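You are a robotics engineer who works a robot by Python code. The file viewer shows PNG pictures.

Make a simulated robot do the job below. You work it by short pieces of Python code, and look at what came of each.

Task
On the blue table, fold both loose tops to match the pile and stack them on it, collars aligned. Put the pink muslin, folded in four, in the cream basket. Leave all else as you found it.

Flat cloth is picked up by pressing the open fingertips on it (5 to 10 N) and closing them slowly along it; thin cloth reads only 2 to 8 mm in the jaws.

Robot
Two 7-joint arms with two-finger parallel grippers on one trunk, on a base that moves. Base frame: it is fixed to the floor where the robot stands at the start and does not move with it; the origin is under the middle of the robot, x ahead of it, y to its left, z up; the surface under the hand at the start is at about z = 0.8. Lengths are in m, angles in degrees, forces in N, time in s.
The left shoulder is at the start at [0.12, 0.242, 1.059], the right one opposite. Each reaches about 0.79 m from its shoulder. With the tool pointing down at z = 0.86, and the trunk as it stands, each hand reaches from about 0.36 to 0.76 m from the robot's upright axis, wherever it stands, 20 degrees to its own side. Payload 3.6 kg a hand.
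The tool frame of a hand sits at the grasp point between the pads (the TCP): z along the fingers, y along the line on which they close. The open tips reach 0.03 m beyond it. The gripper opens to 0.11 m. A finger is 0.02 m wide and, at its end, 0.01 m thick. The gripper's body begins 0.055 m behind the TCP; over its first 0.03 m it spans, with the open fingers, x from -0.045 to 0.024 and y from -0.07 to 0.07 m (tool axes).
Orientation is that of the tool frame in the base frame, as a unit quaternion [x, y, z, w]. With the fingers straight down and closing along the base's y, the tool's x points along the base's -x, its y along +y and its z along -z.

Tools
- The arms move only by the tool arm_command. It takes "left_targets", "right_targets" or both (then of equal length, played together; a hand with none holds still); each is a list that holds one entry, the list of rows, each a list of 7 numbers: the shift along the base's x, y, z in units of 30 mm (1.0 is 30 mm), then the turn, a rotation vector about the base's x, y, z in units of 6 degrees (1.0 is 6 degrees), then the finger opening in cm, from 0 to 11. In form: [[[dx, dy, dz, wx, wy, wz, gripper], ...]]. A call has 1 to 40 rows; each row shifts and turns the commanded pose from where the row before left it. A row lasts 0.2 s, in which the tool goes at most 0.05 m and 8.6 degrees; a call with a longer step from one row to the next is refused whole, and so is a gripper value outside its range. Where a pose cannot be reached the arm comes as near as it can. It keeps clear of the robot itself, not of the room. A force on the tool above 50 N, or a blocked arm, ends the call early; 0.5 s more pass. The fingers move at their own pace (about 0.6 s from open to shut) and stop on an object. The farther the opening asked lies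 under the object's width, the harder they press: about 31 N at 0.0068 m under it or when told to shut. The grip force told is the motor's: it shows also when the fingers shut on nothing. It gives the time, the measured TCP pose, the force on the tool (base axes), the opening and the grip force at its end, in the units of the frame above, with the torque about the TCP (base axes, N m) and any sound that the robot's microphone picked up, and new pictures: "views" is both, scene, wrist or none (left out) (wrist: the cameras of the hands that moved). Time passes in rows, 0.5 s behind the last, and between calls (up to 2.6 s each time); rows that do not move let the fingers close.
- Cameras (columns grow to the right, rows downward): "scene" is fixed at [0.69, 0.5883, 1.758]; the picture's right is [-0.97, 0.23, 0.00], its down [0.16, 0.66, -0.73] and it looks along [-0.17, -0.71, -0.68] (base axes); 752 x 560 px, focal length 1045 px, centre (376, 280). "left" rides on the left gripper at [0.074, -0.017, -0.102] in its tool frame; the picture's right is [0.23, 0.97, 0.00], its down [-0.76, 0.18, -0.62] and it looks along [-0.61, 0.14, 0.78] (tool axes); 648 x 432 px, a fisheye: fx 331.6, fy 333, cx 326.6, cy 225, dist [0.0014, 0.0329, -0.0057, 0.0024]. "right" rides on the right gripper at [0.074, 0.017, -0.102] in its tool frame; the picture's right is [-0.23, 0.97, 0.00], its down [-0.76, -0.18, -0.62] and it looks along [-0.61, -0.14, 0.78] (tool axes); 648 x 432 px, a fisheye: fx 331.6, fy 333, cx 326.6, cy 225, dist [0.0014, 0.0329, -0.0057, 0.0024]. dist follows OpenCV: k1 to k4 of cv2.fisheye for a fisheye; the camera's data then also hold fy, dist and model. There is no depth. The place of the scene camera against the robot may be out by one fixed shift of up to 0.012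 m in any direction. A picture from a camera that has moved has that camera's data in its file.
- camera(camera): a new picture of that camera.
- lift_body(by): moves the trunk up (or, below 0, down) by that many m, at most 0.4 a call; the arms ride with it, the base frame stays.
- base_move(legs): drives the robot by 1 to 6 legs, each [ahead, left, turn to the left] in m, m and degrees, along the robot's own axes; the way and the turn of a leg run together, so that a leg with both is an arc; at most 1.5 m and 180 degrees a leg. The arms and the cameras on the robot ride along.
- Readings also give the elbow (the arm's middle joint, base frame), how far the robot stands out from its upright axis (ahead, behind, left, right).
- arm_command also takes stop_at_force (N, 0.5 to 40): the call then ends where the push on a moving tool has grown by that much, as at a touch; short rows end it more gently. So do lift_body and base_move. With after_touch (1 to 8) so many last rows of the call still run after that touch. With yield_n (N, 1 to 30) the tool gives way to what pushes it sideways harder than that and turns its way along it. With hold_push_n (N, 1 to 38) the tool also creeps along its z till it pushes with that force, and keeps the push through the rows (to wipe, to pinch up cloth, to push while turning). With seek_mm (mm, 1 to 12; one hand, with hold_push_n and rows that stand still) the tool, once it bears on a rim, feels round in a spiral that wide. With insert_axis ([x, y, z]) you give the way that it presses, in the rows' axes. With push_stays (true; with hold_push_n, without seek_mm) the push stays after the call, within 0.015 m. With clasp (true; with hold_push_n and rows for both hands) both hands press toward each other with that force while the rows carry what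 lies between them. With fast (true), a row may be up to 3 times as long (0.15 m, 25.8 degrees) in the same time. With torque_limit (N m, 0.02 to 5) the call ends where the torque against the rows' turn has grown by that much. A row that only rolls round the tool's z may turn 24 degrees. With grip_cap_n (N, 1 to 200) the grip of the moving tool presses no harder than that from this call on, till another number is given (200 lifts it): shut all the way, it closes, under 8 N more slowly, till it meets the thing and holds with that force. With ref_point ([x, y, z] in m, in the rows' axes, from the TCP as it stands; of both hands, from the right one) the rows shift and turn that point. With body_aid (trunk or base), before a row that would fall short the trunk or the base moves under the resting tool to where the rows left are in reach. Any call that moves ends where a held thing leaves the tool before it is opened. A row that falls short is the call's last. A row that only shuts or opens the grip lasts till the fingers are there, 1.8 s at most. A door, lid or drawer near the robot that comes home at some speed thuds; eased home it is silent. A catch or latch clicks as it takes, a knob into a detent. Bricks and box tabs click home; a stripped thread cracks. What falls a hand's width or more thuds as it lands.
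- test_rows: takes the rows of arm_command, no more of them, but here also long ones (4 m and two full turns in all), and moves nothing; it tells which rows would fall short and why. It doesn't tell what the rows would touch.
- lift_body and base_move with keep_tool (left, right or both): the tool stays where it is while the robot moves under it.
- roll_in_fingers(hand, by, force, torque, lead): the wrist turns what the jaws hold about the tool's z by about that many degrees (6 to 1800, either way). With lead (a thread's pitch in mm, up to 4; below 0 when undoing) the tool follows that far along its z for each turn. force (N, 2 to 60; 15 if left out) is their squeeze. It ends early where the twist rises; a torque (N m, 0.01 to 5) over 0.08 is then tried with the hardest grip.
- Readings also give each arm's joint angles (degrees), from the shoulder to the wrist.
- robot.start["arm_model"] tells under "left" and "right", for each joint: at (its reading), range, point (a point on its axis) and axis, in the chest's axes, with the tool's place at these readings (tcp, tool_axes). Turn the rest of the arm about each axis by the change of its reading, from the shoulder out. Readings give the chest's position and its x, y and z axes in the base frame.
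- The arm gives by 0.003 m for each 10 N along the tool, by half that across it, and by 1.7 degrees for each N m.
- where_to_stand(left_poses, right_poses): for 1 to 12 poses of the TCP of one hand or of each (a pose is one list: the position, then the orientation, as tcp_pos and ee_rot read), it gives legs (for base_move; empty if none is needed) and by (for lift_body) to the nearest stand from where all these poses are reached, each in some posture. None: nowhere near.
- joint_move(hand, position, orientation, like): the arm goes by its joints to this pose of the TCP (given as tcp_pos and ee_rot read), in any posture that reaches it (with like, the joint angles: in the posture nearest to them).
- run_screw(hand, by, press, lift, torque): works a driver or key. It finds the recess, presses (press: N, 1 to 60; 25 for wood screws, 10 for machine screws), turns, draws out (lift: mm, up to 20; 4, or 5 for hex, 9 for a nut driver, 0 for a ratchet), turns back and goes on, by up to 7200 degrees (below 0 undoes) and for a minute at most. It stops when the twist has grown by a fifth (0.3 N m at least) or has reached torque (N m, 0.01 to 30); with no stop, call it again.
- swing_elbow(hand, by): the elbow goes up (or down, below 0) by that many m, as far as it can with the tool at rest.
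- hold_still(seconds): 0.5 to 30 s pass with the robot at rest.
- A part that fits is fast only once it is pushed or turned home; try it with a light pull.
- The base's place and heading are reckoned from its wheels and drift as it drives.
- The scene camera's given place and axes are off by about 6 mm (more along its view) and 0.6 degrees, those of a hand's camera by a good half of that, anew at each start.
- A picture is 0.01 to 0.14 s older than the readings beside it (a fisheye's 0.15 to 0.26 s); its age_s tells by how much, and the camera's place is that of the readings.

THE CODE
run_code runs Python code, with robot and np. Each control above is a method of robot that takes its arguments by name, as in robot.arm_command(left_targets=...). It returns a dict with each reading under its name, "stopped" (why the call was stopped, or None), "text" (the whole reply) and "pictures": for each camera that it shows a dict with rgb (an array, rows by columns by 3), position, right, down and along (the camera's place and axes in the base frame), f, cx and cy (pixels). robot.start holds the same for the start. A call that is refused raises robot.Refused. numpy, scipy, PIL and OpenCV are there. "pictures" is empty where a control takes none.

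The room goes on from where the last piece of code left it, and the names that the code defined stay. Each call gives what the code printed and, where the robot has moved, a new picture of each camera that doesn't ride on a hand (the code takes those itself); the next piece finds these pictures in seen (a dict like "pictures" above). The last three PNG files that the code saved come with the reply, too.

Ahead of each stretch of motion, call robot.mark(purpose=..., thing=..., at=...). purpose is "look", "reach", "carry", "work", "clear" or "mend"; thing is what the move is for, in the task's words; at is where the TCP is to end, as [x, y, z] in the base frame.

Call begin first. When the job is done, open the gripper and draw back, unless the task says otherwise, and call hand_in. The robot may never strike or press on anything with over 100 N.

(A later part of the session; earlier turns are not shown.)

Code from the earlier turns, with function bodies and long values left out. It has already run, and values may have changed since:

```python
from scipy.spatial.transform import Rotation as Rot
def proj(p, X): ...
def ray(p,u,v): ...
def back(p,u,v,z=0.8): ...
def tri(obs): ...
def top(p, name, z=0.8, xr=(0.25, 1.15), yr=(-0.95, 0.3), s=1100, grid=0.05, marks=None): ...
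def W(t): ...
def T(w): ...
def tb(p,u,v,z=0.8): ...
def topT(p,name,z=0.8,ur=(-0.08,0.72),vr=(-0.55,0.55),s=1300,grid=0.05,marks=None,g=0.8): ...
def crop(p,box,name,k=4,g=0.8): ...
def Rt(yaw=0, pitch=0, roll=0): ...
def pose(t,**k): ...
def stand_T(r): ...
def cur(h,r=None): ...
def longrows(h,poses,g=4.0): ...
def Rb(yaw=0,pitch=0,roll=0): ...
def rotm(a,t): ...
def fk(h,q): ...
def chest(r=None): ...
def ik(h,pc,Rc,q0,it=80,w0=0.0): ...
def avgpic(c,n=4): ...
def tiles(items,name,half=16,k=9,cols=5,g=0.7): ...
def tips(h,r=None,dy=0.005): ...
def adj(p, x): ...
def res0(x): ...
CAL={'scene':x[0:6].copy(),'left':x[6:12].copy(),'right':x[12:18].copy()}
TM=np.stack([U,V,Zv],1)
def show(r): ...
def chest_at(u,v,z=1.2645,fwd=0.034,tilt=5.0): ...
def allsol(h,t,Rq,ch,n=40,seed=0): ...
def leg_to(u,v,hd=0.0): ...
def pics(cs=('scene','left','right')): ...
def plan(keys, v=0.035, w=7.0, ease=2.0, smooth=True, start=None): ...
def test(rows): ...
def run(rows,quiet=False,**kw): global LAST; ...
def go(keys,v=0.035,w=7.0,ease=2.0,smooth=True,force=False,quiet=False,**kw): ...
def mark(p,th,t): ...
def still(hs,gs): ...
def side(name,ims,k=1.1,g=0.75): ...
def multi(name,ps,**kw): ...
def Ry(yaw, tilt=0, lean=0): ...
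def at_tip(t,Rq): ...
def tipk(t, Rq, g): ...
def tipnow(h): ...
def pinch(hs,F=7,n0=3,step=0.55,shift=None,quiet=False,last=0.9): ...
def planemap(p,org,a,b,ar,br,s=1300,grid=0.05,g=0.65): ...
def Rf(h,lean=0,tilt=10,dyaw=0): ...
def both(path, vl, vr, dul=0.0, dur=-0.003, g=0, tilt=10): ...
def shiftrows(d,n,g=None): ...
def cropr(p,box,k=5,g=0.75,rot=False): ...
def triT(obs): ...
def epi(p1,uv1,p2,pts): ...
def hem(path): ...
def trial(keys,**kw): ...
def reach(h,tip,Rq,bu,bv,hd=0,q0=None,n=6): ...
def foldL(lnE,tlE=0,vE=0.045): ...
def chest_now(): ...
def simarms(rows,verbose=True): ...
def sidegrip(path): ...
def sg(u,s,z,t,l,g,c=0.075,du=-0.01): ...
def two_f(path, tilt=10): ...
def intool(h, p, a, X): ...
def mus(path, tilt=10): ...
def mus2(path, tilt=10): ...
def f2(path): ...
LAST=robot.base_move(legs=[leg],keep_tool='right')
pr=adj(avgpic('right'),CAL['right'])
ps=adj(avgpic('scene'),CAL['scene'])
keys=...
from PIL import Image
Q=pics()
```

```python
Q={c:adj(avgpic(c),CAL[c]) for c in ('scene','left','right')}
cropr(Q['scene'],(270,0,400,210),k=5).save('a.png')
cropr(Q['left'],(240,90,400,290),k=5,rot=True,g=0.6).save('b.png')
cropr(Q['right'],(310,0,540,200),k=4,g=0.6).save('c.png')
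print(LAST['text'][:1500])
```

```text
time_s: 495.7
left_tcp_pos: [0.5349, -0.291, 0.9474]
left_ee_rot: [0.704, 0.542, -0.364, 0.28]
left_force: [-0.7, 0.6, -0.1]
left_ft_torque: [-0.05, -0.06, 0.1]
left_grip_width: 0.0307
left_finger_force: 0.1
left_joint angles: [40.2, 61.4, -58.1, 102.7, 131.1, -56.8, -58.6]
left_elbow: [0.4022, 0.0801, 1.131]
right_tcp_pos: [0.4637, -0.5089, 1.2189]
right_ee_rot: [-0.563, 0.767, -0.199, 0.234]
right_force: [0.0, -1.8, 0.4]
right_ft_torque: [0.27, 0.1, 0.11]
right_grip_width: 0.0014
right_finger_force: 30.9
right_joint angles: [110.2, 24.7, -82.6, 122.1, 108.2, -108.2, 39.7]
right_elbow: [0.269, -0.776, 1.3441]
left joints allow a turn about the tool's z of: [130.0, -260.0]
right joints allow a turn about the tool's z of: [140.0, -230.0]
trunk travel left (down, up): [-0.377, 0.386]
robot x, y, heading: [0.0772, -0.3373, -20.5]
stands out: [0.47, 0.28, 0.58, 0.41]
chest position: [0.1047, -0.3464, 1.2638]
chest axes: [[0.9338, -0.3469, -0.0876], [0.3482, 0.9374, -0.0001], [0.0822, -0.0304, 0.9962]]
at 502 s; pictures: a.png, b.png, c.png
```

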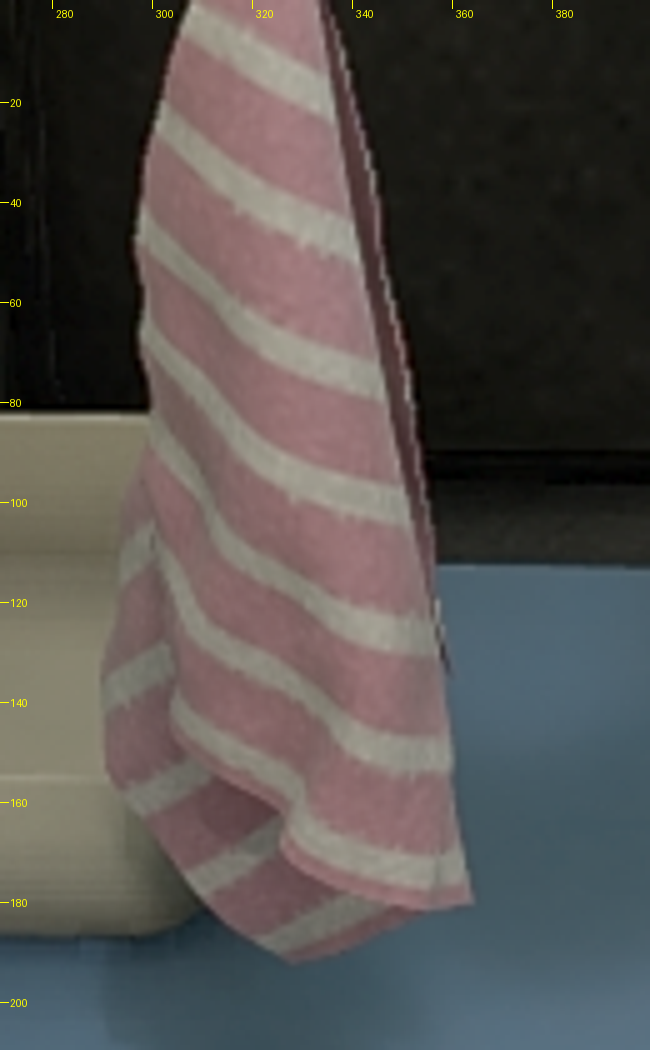

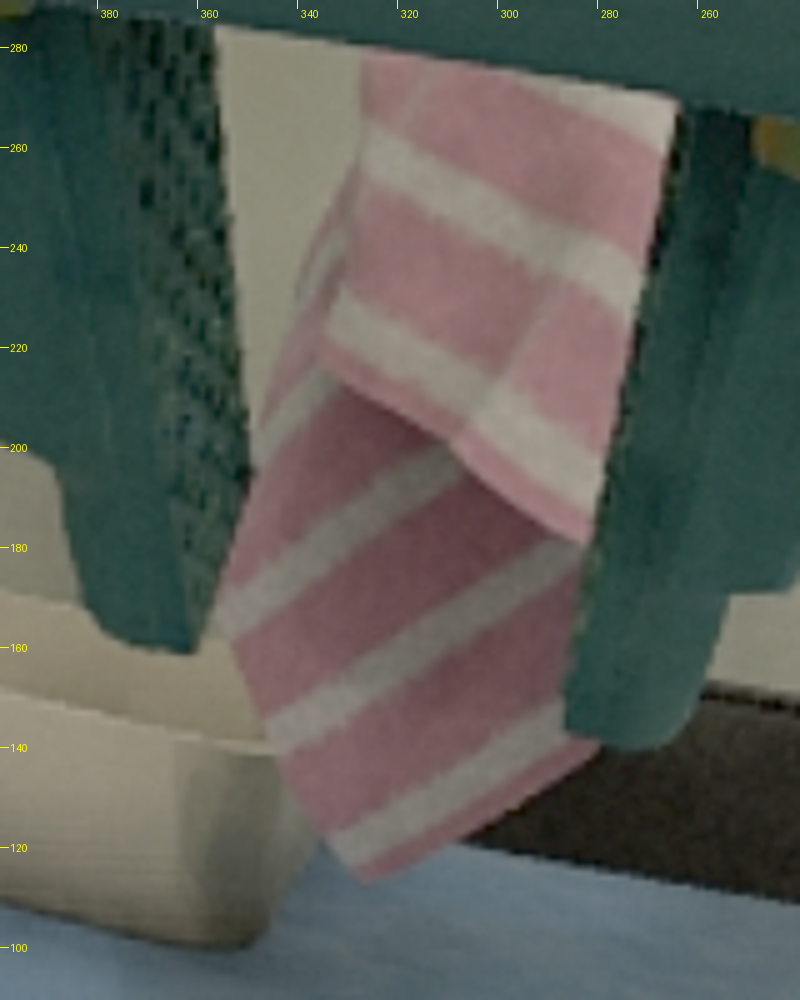

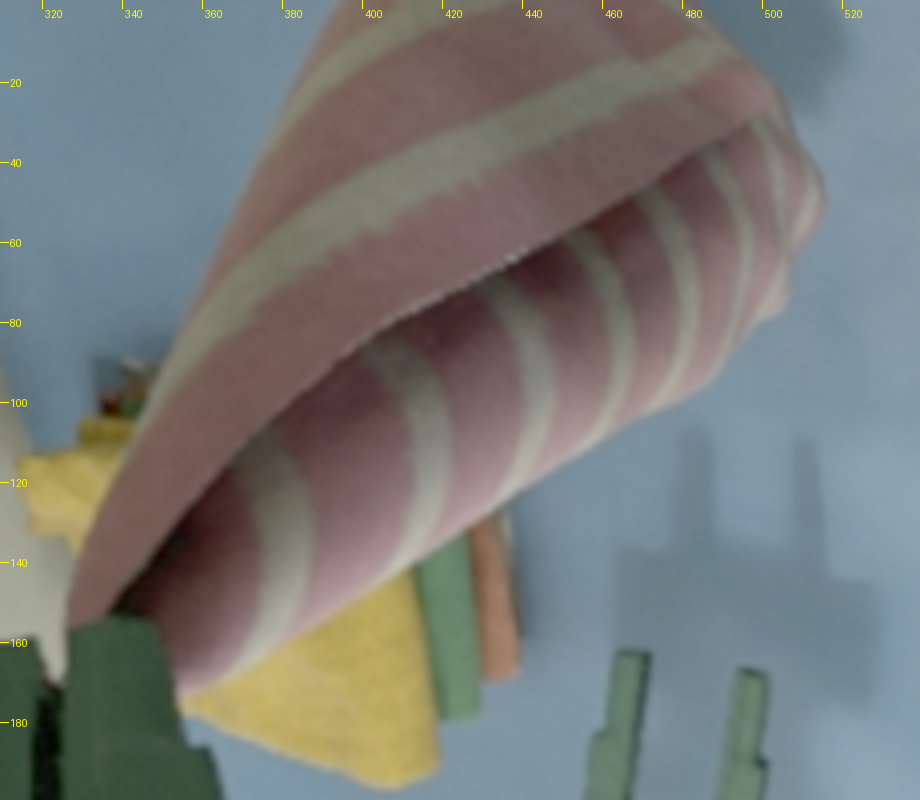

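```python
LAST=robot.hold_still(seconds=4)
Qa=pics()
LAST=robot.hold_still(seconds=0.6)
Q=pics()
A=cropr(Qa['scene'],(270,60,400,210),k=5);B=cropr(Q['scene'],(270,60,400,210),k=5)
Image.fromarray(np.concatenate([np.array(A),np.array(B)],1)).save('a.png')
A=cropr(Qa['left'],(220,90,380,290),k=4,rot=True,g=0.6);B=cropr(Q['left'],(220,90,380,290),k=4,rot=True,g=0.6)
Image.fromarray(np.concatenate([np.array(A),np.array(B)],1)).save('b.png')
A=cropr(Qa['right'],(420,0,540,130),k=5,g=0.6);B=cropr(Q['right'],(420,0,540,130),k=5,g=0.6)
Image.fromarray(np.concatenate([np.array(A),np.array(B)],1)).save('c.png')
```

```text
at 506 s; pictures: scene, a.png, b.png, c.png
```

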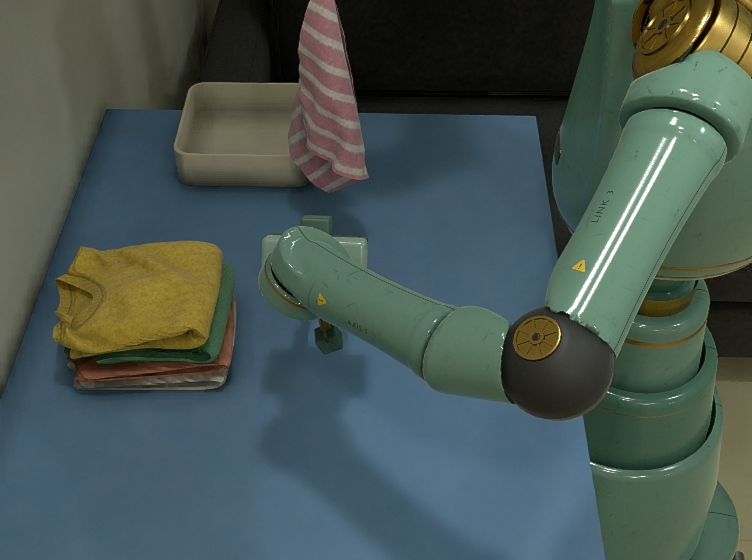

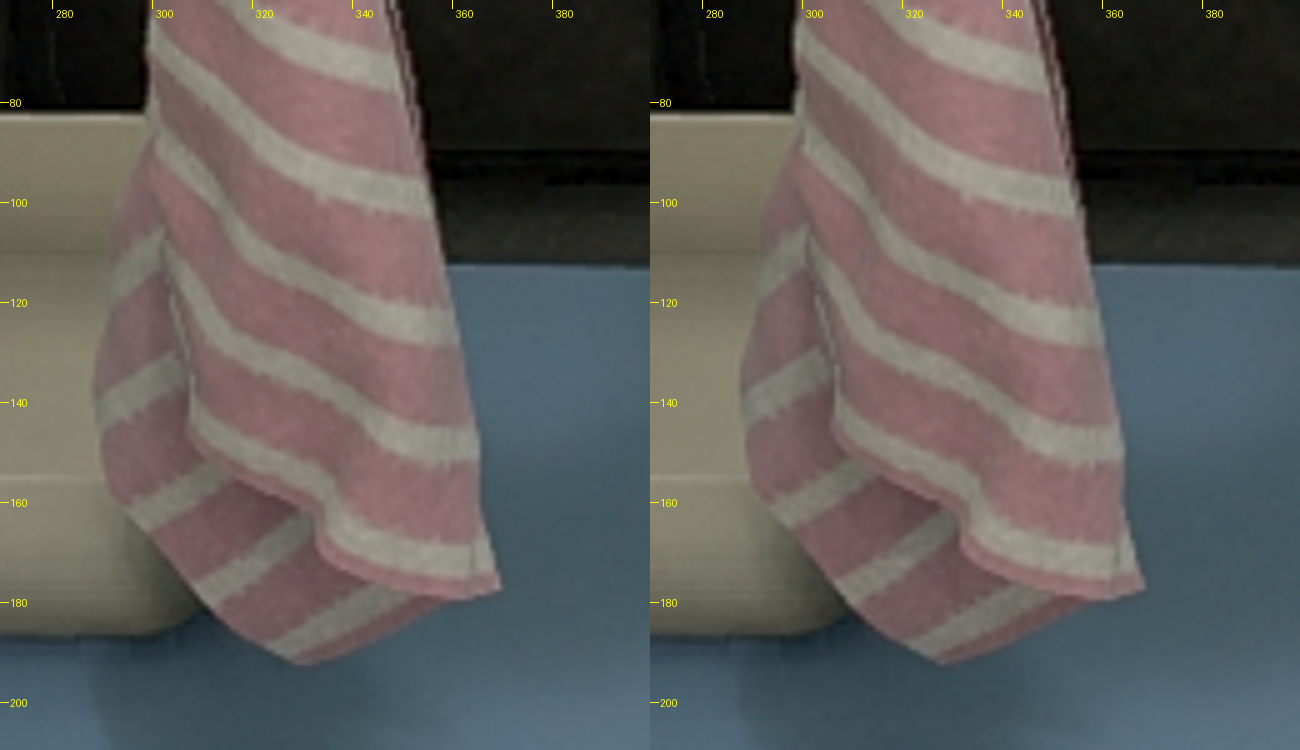

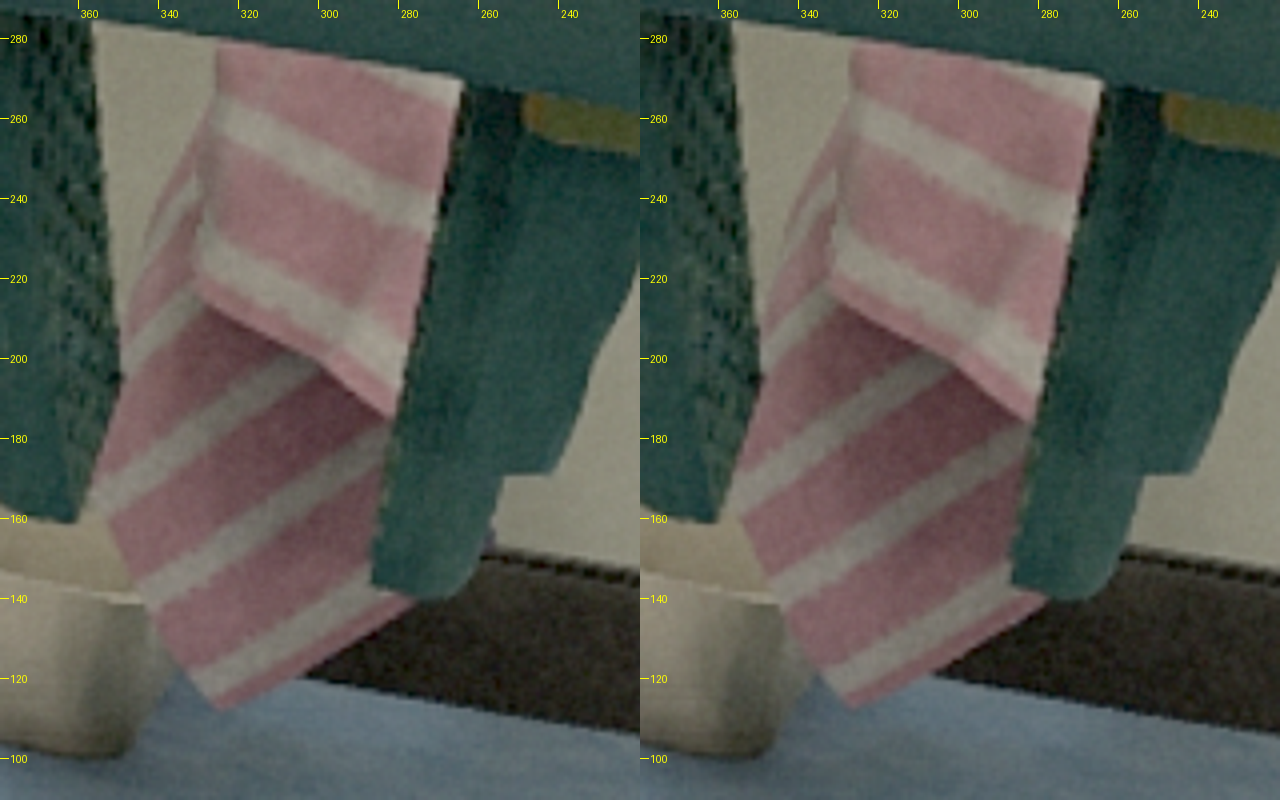

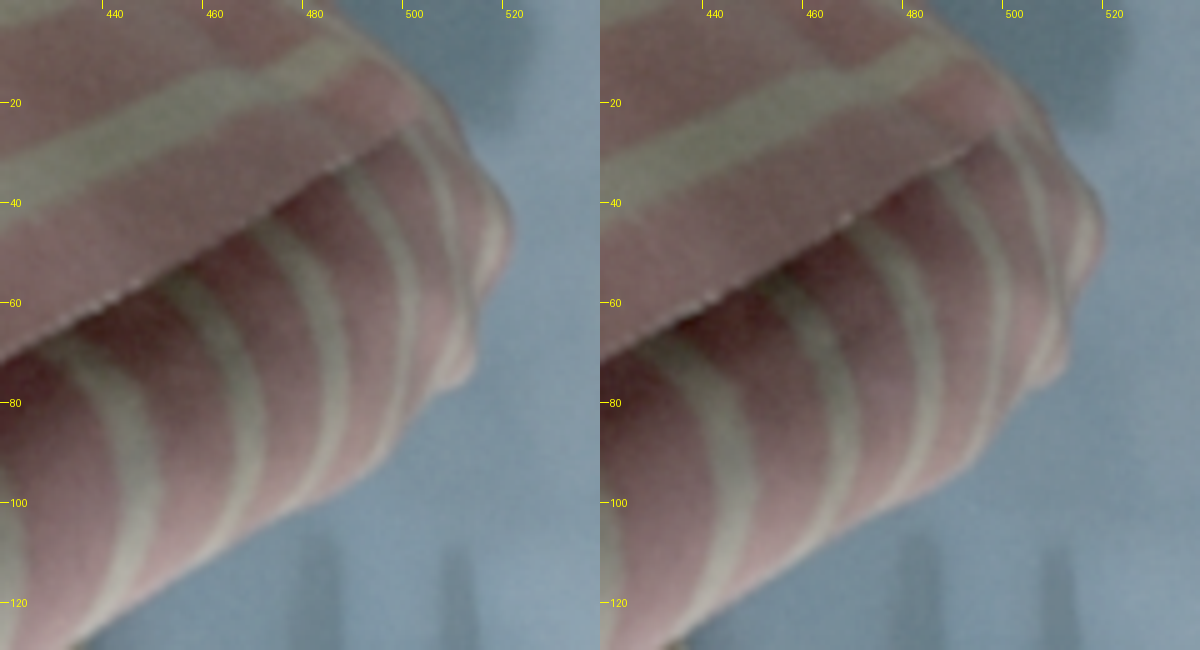

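```python
S,L_,R_=Q['scene'],Q['left'],Q['right']
print('C',triT([(S,328,192),(L_,327,113)]))
print('ridge1',triT([(S,331.5,167),(L_,302,200)]))
print('ridge2',triT([(S,306.5,146),(L_,332,215)]))
print('B',triT([(S,368.3,177),(R_,511,75)]),triT([(S,372,186),(R_,511,75)]))
for h in ('left','right'):
    print(h,proj(S,W(tipnow(h))),proj(R_,W(tipnow(h))))
for X in ([0.26,-0.12,0.93],[0.25,-0.13,0.93],[0.25,-0.15,0.93]):
    print(X,proj(S,W(X)),proj(L_,W(X)),proj(R_,W(X)))
for z in (0.91,0.92,0.93,0.94,0.95): 
    X=tb(S,368.3,177,z);print(z,X,proj(L_,W(X)).round(1),proj(R_,W(X)).round(1),np.linalg.norm(X-tipnow('right')).round(3))
```

```text
C (array([ 0.3183, -0.2043,  0.8317]), [array([-0.4,  0. ]), array([-0.5, -0.1])])
ridge1 (array([ 0.3047, -0.1181,  0.9425]), [array([0.2, 0. ]), array([0.3, 0.1])])
ridge2 (array([ 0.339 , -0.1496,  0.9516]), [array([-0.1,  0. ]), array([-0.2, -0. ])])
B (array([ 0.2574, -0.101 ,  0.9408]), [array([0.1, 0. ]), array([-0.1, -0. ])]) (array([ 0.2556, -0.0964,  0.9304]), [array([-2.3, -0.3]), array([2.7, 0.3])])
left [327.9637 258.2606] [478.1134 168.1927]
right [327.654  -32.6202] [326.9504 177.169 ]
[0.26, -0.12, 0.93] [366.7913 174.4326] [257.433  178.2517] [509.1385  54.1099]
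[0.25, -0.13, 0.93] [374.7687 169.7834] [248.1084 177.1942] [518.3694  45.5721]
[0.25, -0.15, 0.93] [375.1603 160.3697] [250.2242 178.6231] [517.6368  26.6527]
0.91 [ 0.2587 -0.1402  0.91  ] [261.6 159.6] [511.5  30.2] 0.289
0.92 [ 0.2583 -0.1275  0.92  ] [258.3 168.1] [511.5  44.4] 0.281
0.93 [ 0.2579 -0.1147  0.93  ] [254.7 177.5] [511.3  59. ] 0.273
0.94 [ 0.2575 -0.102   0.94  ] [250.9 187.6] [510.9  73.8] 0.266
0.95 [ 0.2571 -0.0892  0.95  ] [246.8 198.8] [510.3  88.9] 0.259
at 506 s; pictures: none, as the robot has not moved
```

```python
B0=np.array([0.2574,-0.101,0.941])
for yaw in (-20,-35,-50):
  for tilt in (55,65,75):
    Rg=Ry(yaw,tilt,0);zt=TM.T@Rg.apply([0,0,1])
    g=B0+np.array([0.018*np.cos(np.radians(yaw)),0.018*np.sin(np.radians(yaw)),0.008])
    k={'left':[tipk(g-0.06*zt,Rg,4),tipk(g,Rg,4)]}
    print(yaw,tilt,reach('left',g,Rg,-0.13,-0.097,-5.7),end=' ')
    print(trial(k))
```

```text
-20 55 (array([  5.,  12., -49., 130.,   3., -90.,  61.]), np.float64(0.0)) test 14 rows (x1): left hand would fall short: row 6, 7, 8, 9, 10, 11 (row 6: joint 4 at its end (1 is at the shoulder); short by 0.005 m and 2.0 degrees; another posture of the arm reaches the last pose; with body_aid the robot looks for a place from which the rows are in reach)
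False
-20 65 (array([-10.,   5., -40., 128., -16., -62.,  43.]), np.float64(0.0)) test 14 rows (x1): left hand would fall short: row 7, 8, 9 (row 7: joint 4 at its end (1 is at the shoulder); short by 0.011 m and 5.0 degrees; another posture of the arm reaches the last pose; with body_aid the robot looks for a place from which the rows are in reach)
False
-20 75 (array([-24.,  -8., -29., 124., -22., -30.,  18.]), np.float64(0.0002)) test 15 rows (x1): left hand would fall short: row 11, 12 (row 11: the arm would meet the robot's body; short by 0.014 m and 7.0 degrees; another posture of the arm reaches the last pose; with body_aid the robot looks for a place from which the rows are in reach)
False
-35 55 (array([ 12.,  24., -50., 132.,  18., -81.,  54.]), np.float64(0.0)) test 12 rows (x1): left hand would fall short: row 6, 7, 8, 9 (row 6: joint 4 at its end (1 is at the shoulder); short by 0.004 m and 1.0 degrees; another posture of the arm reaches the last pose; with body_aid the robot looks for a place from which the rows are in reach)
False
-35 65 (array([ -4.,  18., -40., 130.,   5., -58.,  35.]), np.float64(0.0)) test 12 rows (x1): every row is in reach
True
-35 75 (array([-15.,   9., -30., 126.,   4., -34.,  10.]), np.float64(0.0)) test 13 rows (x1): every row is in reach
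True
-50 55 (array([ 21.,  35., -54., 131.,  31., -67.,  44.]), np.float64(0.0)) test 10 rows (x1): every row is in reach
True
-50 65 (array([  6.,  31., -43., 129.,  24., -50.,  27.]), np.float64(0.0)) test 10 rows (x1): every row is in reach
True
-50 75 (array([ -5.,  25., -34., 125.,  28., -32.,   3.]), np.float64(0.0)) test 11 rows (x1): every row is in reach
True
at 506 s; pictures: scene
```

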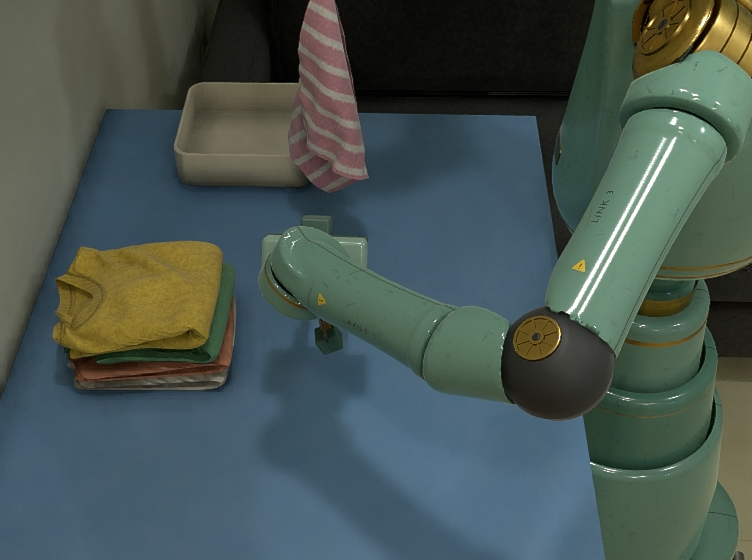

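```python
Rg=Ry(-35,70,0);zt=TM.T@Rg.apply([0,0,1])
g=B0+np.array([0.018*np.cos(np.radians(-35)),0.018*np.sin(np.radians(-35)),0.008])
pre=g-0.05*zt;print(pre)
k={'left':[tipk([0.262,-0.025,0.955],Ry(-55,66,0),3.6),tipk(pre,Rg,4)]}
simarms(plan(k))
mark('reach','pink muslin',g)
go(k,quiet=True)
LAST=robot.hold_still(seconds=0.6)
Q=pics()
cropr(Q['scene'],(290,100,440,250),k=6).save('a.png')
cropr(Q['left'],(220,60,420,290),k=4,rot=True,g=0.6).save('b.png')
cropr(Q['right'],(440,0,620,160),k=5,g=0.6).save('c.png')
```

```text
[ 0.2337 -0.0844  0.9661]
min arm-arm 0.272 at row 11 [ 0.21 -0.07  0.98] [ 0.29 -0.16  1.22]
test 11 rows (x1): every row is in reach
at 509 s; pictures: scene, a.png, b.png, c.png
```

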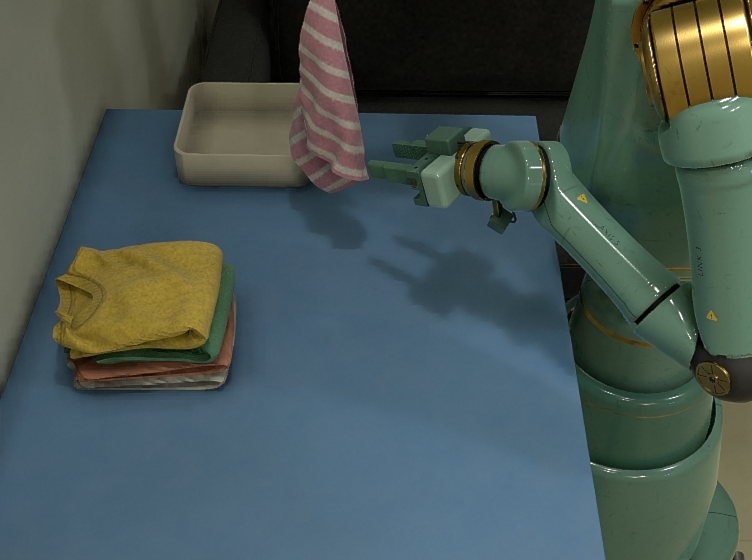

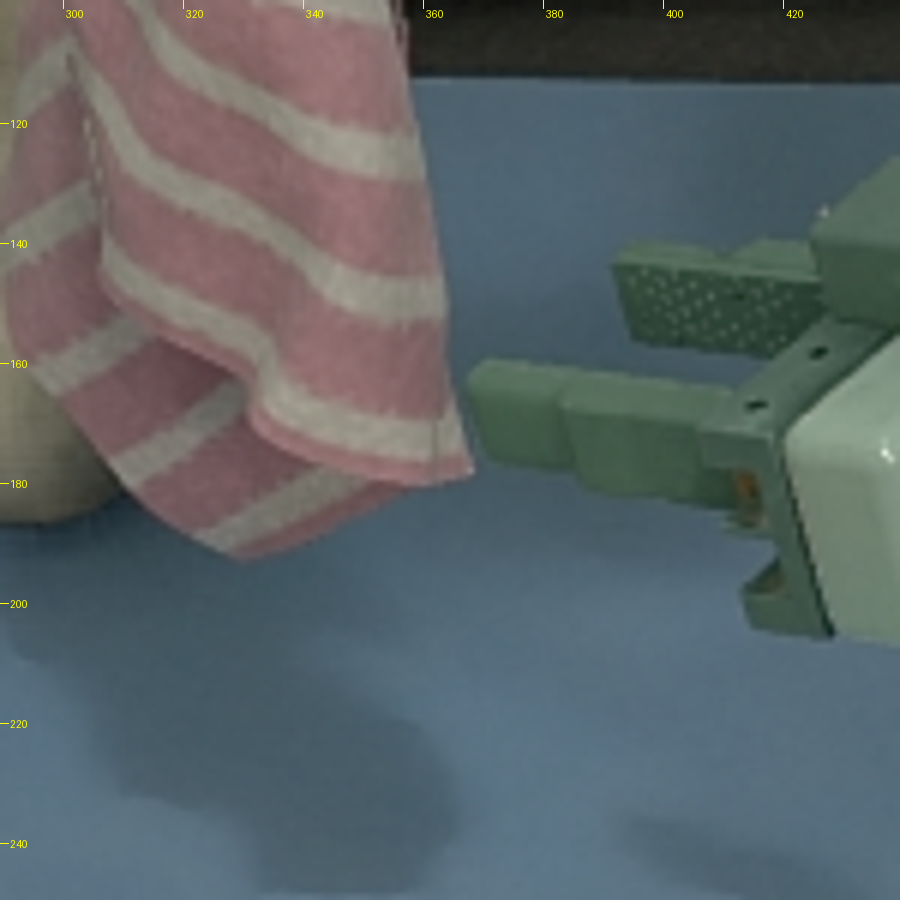

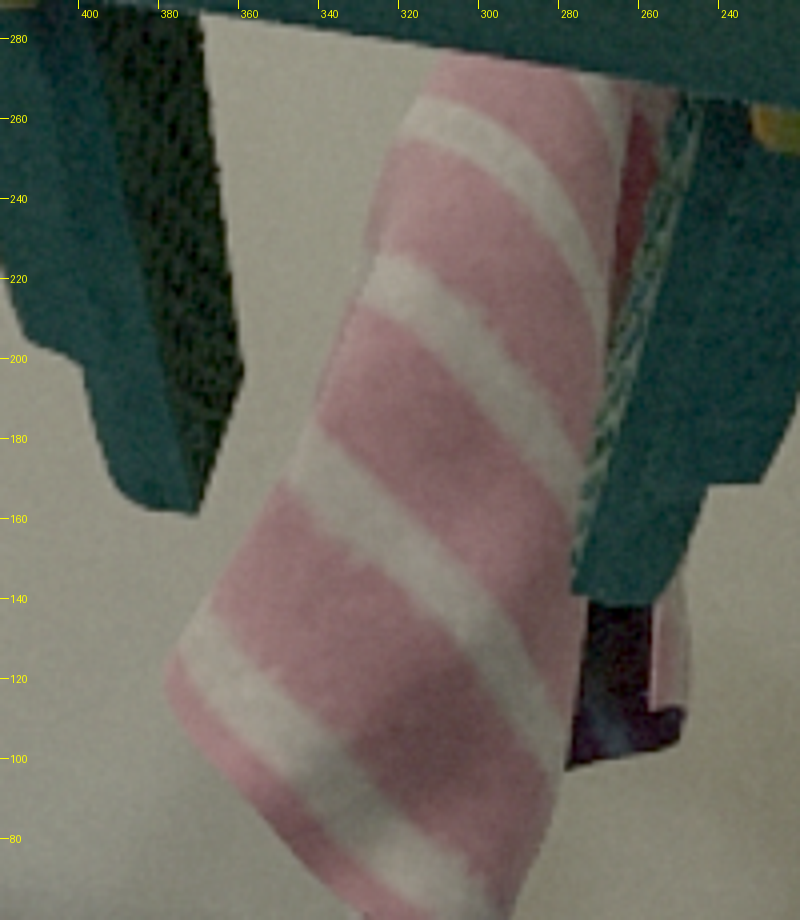

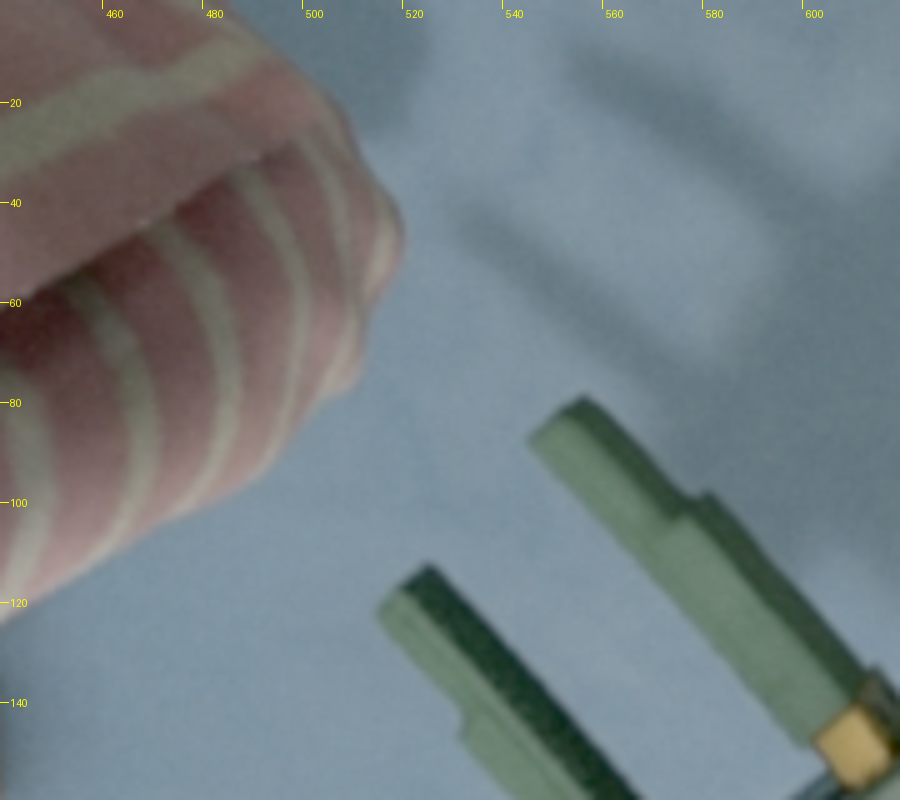

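```python
cropr(Q['left'],(200,0,440,240),k=4,rot=True,g=0.6).save('b.png')
S,L_,R_=Q['scene'],Q['left'],Q['right']
print(proj(L_,W(B0)))
tp,Rr=cur('left')
for nm,pt in (('F1 up',[-0.01,0.02,0.03]),('F1 lo',[0.01,0.02,0.03]),('F2 up',[-0.01,-0.02,0.03]),('F2 lo',[0.01,-0.02,0.03])):
    X=tp+Rr.apply(pt);print(nm,proj(S,X).round(1),proj(L_,X).round(1),proj(R_,X).round(1))
```

```text
[326.8327 114.0841]
F1 up [375.6 170.2] [356.5 196.5] [515.7 118.1]
F1 lo [380.  184.4] [368.7 159.9] [522.8 113.1]
F2 up [394.7 154.3] [272.7 180.7] [540.   91.1]
F2 lo [398.9 168.4] [279.  141.8] [546.3  87.1]
at 509 s; pictures: b.png
```

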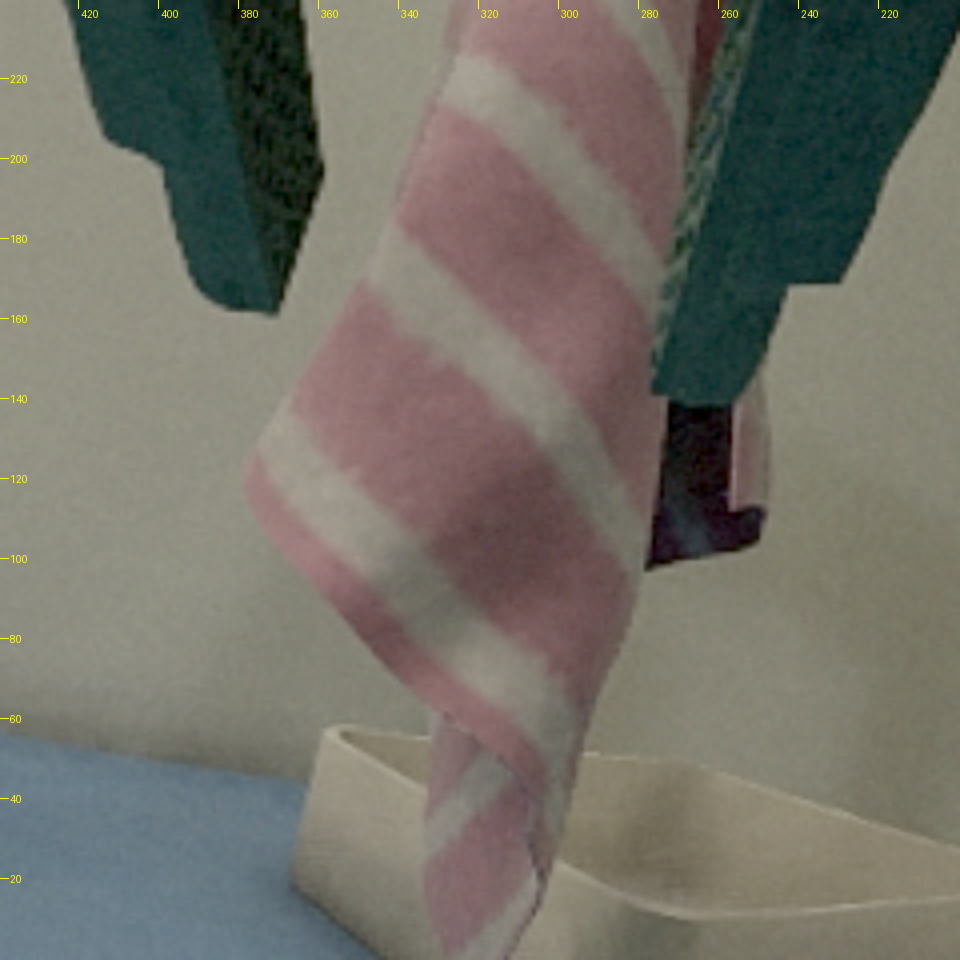

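```python
dS=np.array([5.0,10.0])
for z in (0.89,0.90,0.91,0.92,0.93,0.94): 
    X=tb(S,368.3+dS[0],178+dS[1],z);print(z,X,proj(L_,W(X)).round(1),proj(R_,W(X)).round(1),np.linalg.norm(X-tipnow('right')).round(3),np.round(Rr.inv().apply(W(X)-tp),3))
print('ridge1',triT([(S,331.5+5,167+10),(L_,378,120)]))
print('C',triT([(S,329+5,193+10),(L_,326,0)]))
cropr(Q['left'],(260,0,380,90),k=8,rot=True,g=0.6).save('b.png')
```

```text
0.89 [ 0.2522 -0.1424  0.89  ] [279.7  18.1] [518.7  23.3] 0.31 [ 0.055 -0.037  0.102]
0.9 [ 0.2519 -0.1299  0.9   ] [293.   34.2] [518.6  36.7] 0.301 [ 0.049 -0.027  0.091]
0.91 [ 0.2516 -0.1174  0.91  ] [307.3  52.2] [518.5  50.4] 0.293 [ 0.042 -0.017  0.081]
0.92 [ 0.2512 -0.1049  0.92  ] [322.8  72. ] [518.2  64.5] 0.285 [ 0.035 -0.007  0.071]
0.93 [ 0.2509 -0.0925  0.93  ] [339.5  94. ] [517.7  78.6] 0.278 [0.028 0.003 0.06 ]
0.94 [ 0.2506 -0.08    0.94  ] [357.4 118.2] [516.9  93.1] 0.273 [0.021 0.013 0.05 ]
ridge1 (array([ 0.2984, -0.0922,  0.9409]), [array([-0.9,  3.7]), array([-6.2,  4.5])])
C (array([ 0.3057, -0.151 ,  0.8561]), [array([ 0. , -0.1]), array([ 0.1, -0.1])])
at 509 s; pictures: b.png
```

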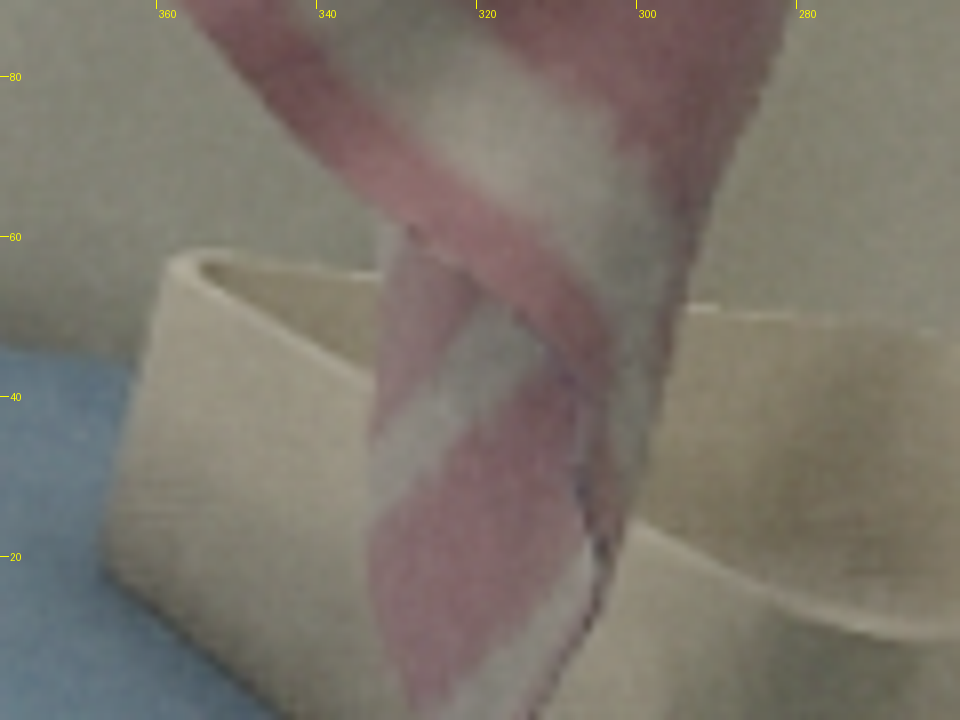

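```python
for rp in ((516,48),(507,77)):
  for lp in ((304,20),(304,45)):
    X,r=triT([(R_,*rp),(L_,*lp)]);print(rp,lp,X,np.round(r,1).tolist(),'scene',(proj(S,W(X))-dS).round(1),'dist',np.linalg.norm(X-tipnow('right')).round(3))
for lp in ((304,20),(304,45),(306,50)):
  for sp in ((368.3,178),(362,180)):
    X,r=triT([(S,*(np.array(sp)+dS)),(L_,*lp)]);print(sp,lp,X,np.round(r,1).tolist(),'right',proj(R_,W(X)).round(1),np.linalg.norm(X-tipnow('right')).round(3))
Lp=Qa['left']
print('ridge1 LL',triT([(Lp,302,200),(L_,378,120)]))
Q2={c:adj(avgpic(c,6),CAL[c]) for c in ('scene','left','right')}
cropr(Q2['left'],(270,0,350,80),k=11,rot=True,g=0.55).save('b.png')
cropr(Q2['scene'],(325,140,385,200),k=14,g=0.7).save('a.png')
cropr(Q2['right'],(480,15,540,100),k=10,g=0.7).save('c.png')
```

```text
(516, 48) (304, 20) [ 0.2524 -0.1187  0.8941] [[3.0, -3.3], [8.4, 4.9]] scene [367.7 186.9] dist 0.308
(516, 48) (304, 45) [ 0.2536 -0.1201  0.9064] [[0.9, -1.1], [2.6, 1.5]] scene [366.8 178.8] dist 0.296
(507, 77) (304, 20) [ 0.2513 -0.0995  0.9045] [[12.4, -13.1], [34.3, 24.4]] scene [368.1 190.1] dist 0.301
(507, 77) (304, 45) [ 0.253  -0.1017  0.9152] [[10.0, -11.5], [27.9, 19.6]] scene [366.8 182.5] dist 0.29
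(368.3, 178) (304, 20) [ 0.253  -0.1292  0.8944] [[-0.8, 3.6], [-6.8, 5.5]] right [518.1  35.8] 0.306
(362, 180) (304, 20) [ 0.2609 -0.1337  0.8901] [[-0.5, 2.0], [-3.6, 2.9]] right [511.3  30.5] 0.309
(368.3, 178) (304, 45) [ 0.2518 -0.1211  0.9064] [[-0.1, 0.4], [-0.7, 0.6]] right [518.5  46.2] 0.296
(362, 180) (304, 45) [ 0.2594 -0.1249  0.9028] [[0.4, -1.4], [2.7, -2.0]] right [511.8  41.5] 0.297
(368.3, 178) (306, 50) [ 0.2516 -0.1187  0.9089] [[-0.0, 0.1], [-0.1, 0.1]] right [518.5  49. ] 0.294
(362, 180) (306, 50) [ 0.2592 -0.1223  0.9055] [[0.5, -1.7], [3.4, -2.5]] right [511.8  44.5] 0.295
ridge1 LL (array([ 0.3029, -0.0906,  0.94  ]), [array([ 0.5, -3.4]), array([-1. ,  4.4])])
at 509 s; pictures: b.png, a.png, c.png
```

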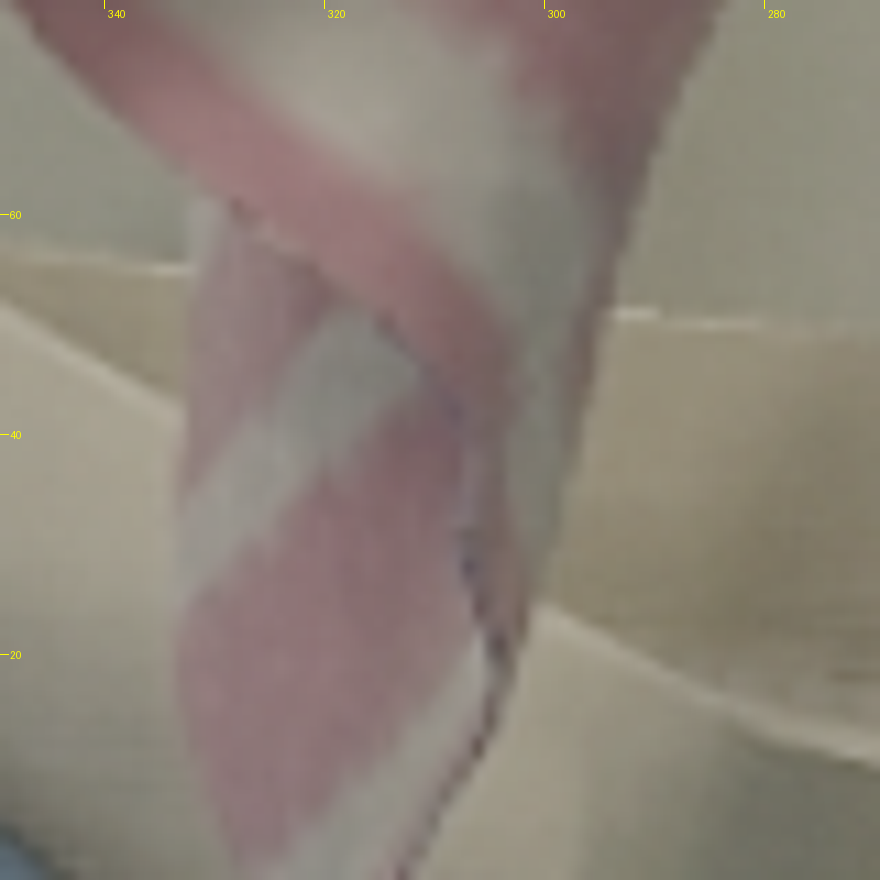

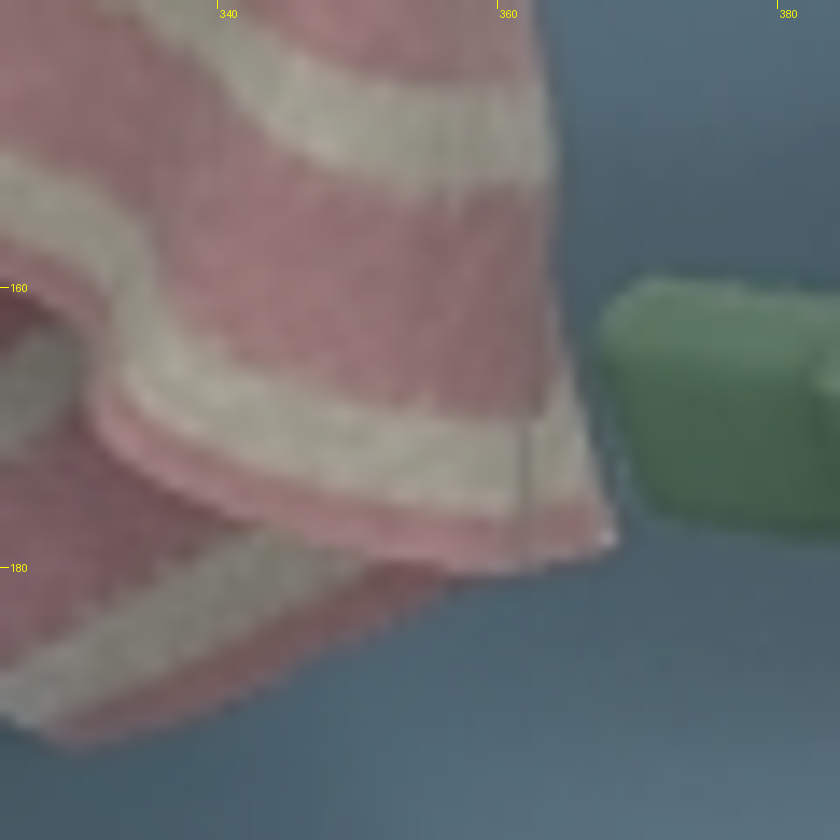

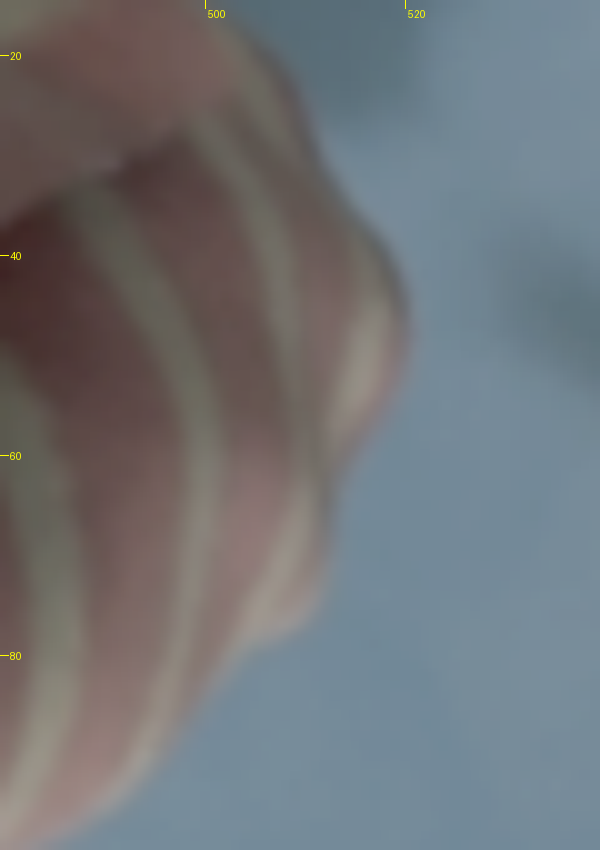

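```python
Sa,La=Qa['scene'],Qa['left']
A0=tipnow('right')
for nm,sp,lp in (('B',(307.5,146),(330,215)),('mid',(318,153.5),(316,207)),('r1',(332,167),(300,200)),('C',(330,192),(325,112)),('far',(288,135),(357,166))):
    X,r=triT([(Sa,*(np.array(sp)+[4,9])),(La,*lp)]);print(nm,X,np.round(r,1).tolist(),np.linalg.norm(X-A0).round(3),'now in left',proj(L_,W(X)).round(0))
print('D',triT([(R_,497,29),(L_,257,112)]))
Rr0=cur('right')[1]
for rot in (90,110,130):
    Rn=Rot.from_euler('z',rot,degrees=True)*Rr0
    Rm=Rot.from_euler('z',rot/2,degrees=True)*Rr0
    print(rot,reach('right',A0,Rn,-0.13,-0.097,-5.7),trial({'right':[tipk(A0,Rm,0),tipk(A0,Rn,0)]}))
```

```text
B [ 0.3326 -0.13    0.9517] [[-1.3, 0.1], [-1.7, -0.2]] 0.246 now in left [341. 133.]
mid [ 0.3179 -0.1218  0.9465] [[-0.6, 0.0], [-0.8, -0.1]] 0.252 now in left [343. 126.]
r1 [ 0.2999 -0.099   0.943 ] [[-1.4, -0.0], [-2.0, -0.4]] 0.259 now in left [362. 126.]
C [ 0.3108 -0.1747  0.8398] [[-2.4, 0.0], [-3.0, -0.6]] 0.355 now in left [308. -16.]
far [ 0.372  -0.2454  0.883 ] [[-2.0, 0.4], [-2.1, -0.1]] 0.33 now in left [276.  51.]
D (array([ 0.2661, -0.154 ,  0.9482]), [array([ 1.7, -2. ]), array([3.6, 1.9])])
test 15 rows (x1): every row is in reach
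90 (array([  88.,   28.,  -59.,   96.,  143., -108.,  -78.]), np.float64(0.0)) True
test 18 rows (x1): every row is in reach
110 (array([  90.,   21.,  -62.,   83.,  157., -122.,  -92.]), np.float64(0.0)) True
test 21 rows (x1): right hand would fall short: row 19, 20 (row 19: joint 5 at its end (1 is at the shoulder); short by 0.001 m and 5.0 degrees; another posture of the arm reaches the last pose; with body_aid the robot looks for a place from which the rows are in reach)
130 (array([  96.,   15.,  -69.,   69.,  164., -138., -105.]), np.float64(0.051)) False
at 509 s; pictures: scene
```

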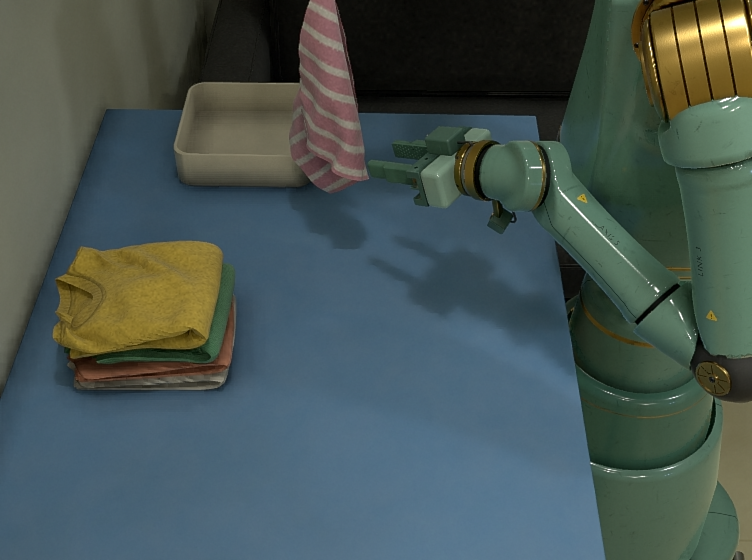

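```python
Rz=lambda a:Rot.from_euler('z',a,degrees=True)
A1=np.array([0.305,-0.15,1.195])
k={'right':[tipk((A0+A1)/2,Rz(55)*Rr0,0),tipk(A1,Rz(110)*Rr0,0)],
   'left':[tipk([0.25,-0.05,0.975],Ry(-70,67,0),3.6),tipk([0.285,-0.06,0.985],Ry(-105,63,0),3.2)]}
simarms(plan(k,w=6))
print(reach('left',[0.262,-0.15,0.957],Ry(-105,63,0),-0.13,-0.097,-5.7))
mark('reach','pink muslin',[0.262,-0.15,0.957])
go(k,w=6,ease=3,quiet=True)
LAST=robot.hold_still(seconds=3)
Q=pics()
cropr(Q['scene'],(250,60,420,250),k=5).save('a.png')
cropr(Q['left'],(200,20,440,290),k=4,rot=True,g=0.6).save('b.png')
Image.fromarray(Q['right']['rgb']).save('c.png')
```

```text
min arm-arm 0.258 at row 21 [ 0.29 -0.03  1.  ] [ 0.31 -0.17  1.22]
(array([ 53.,  38., -72., 100., 126., -53., -53.]), np.float64(0.0))
test 22 rows (x1): every row is in reach
at 518 s; pictures: scene, a.png, b.png, c.png
```

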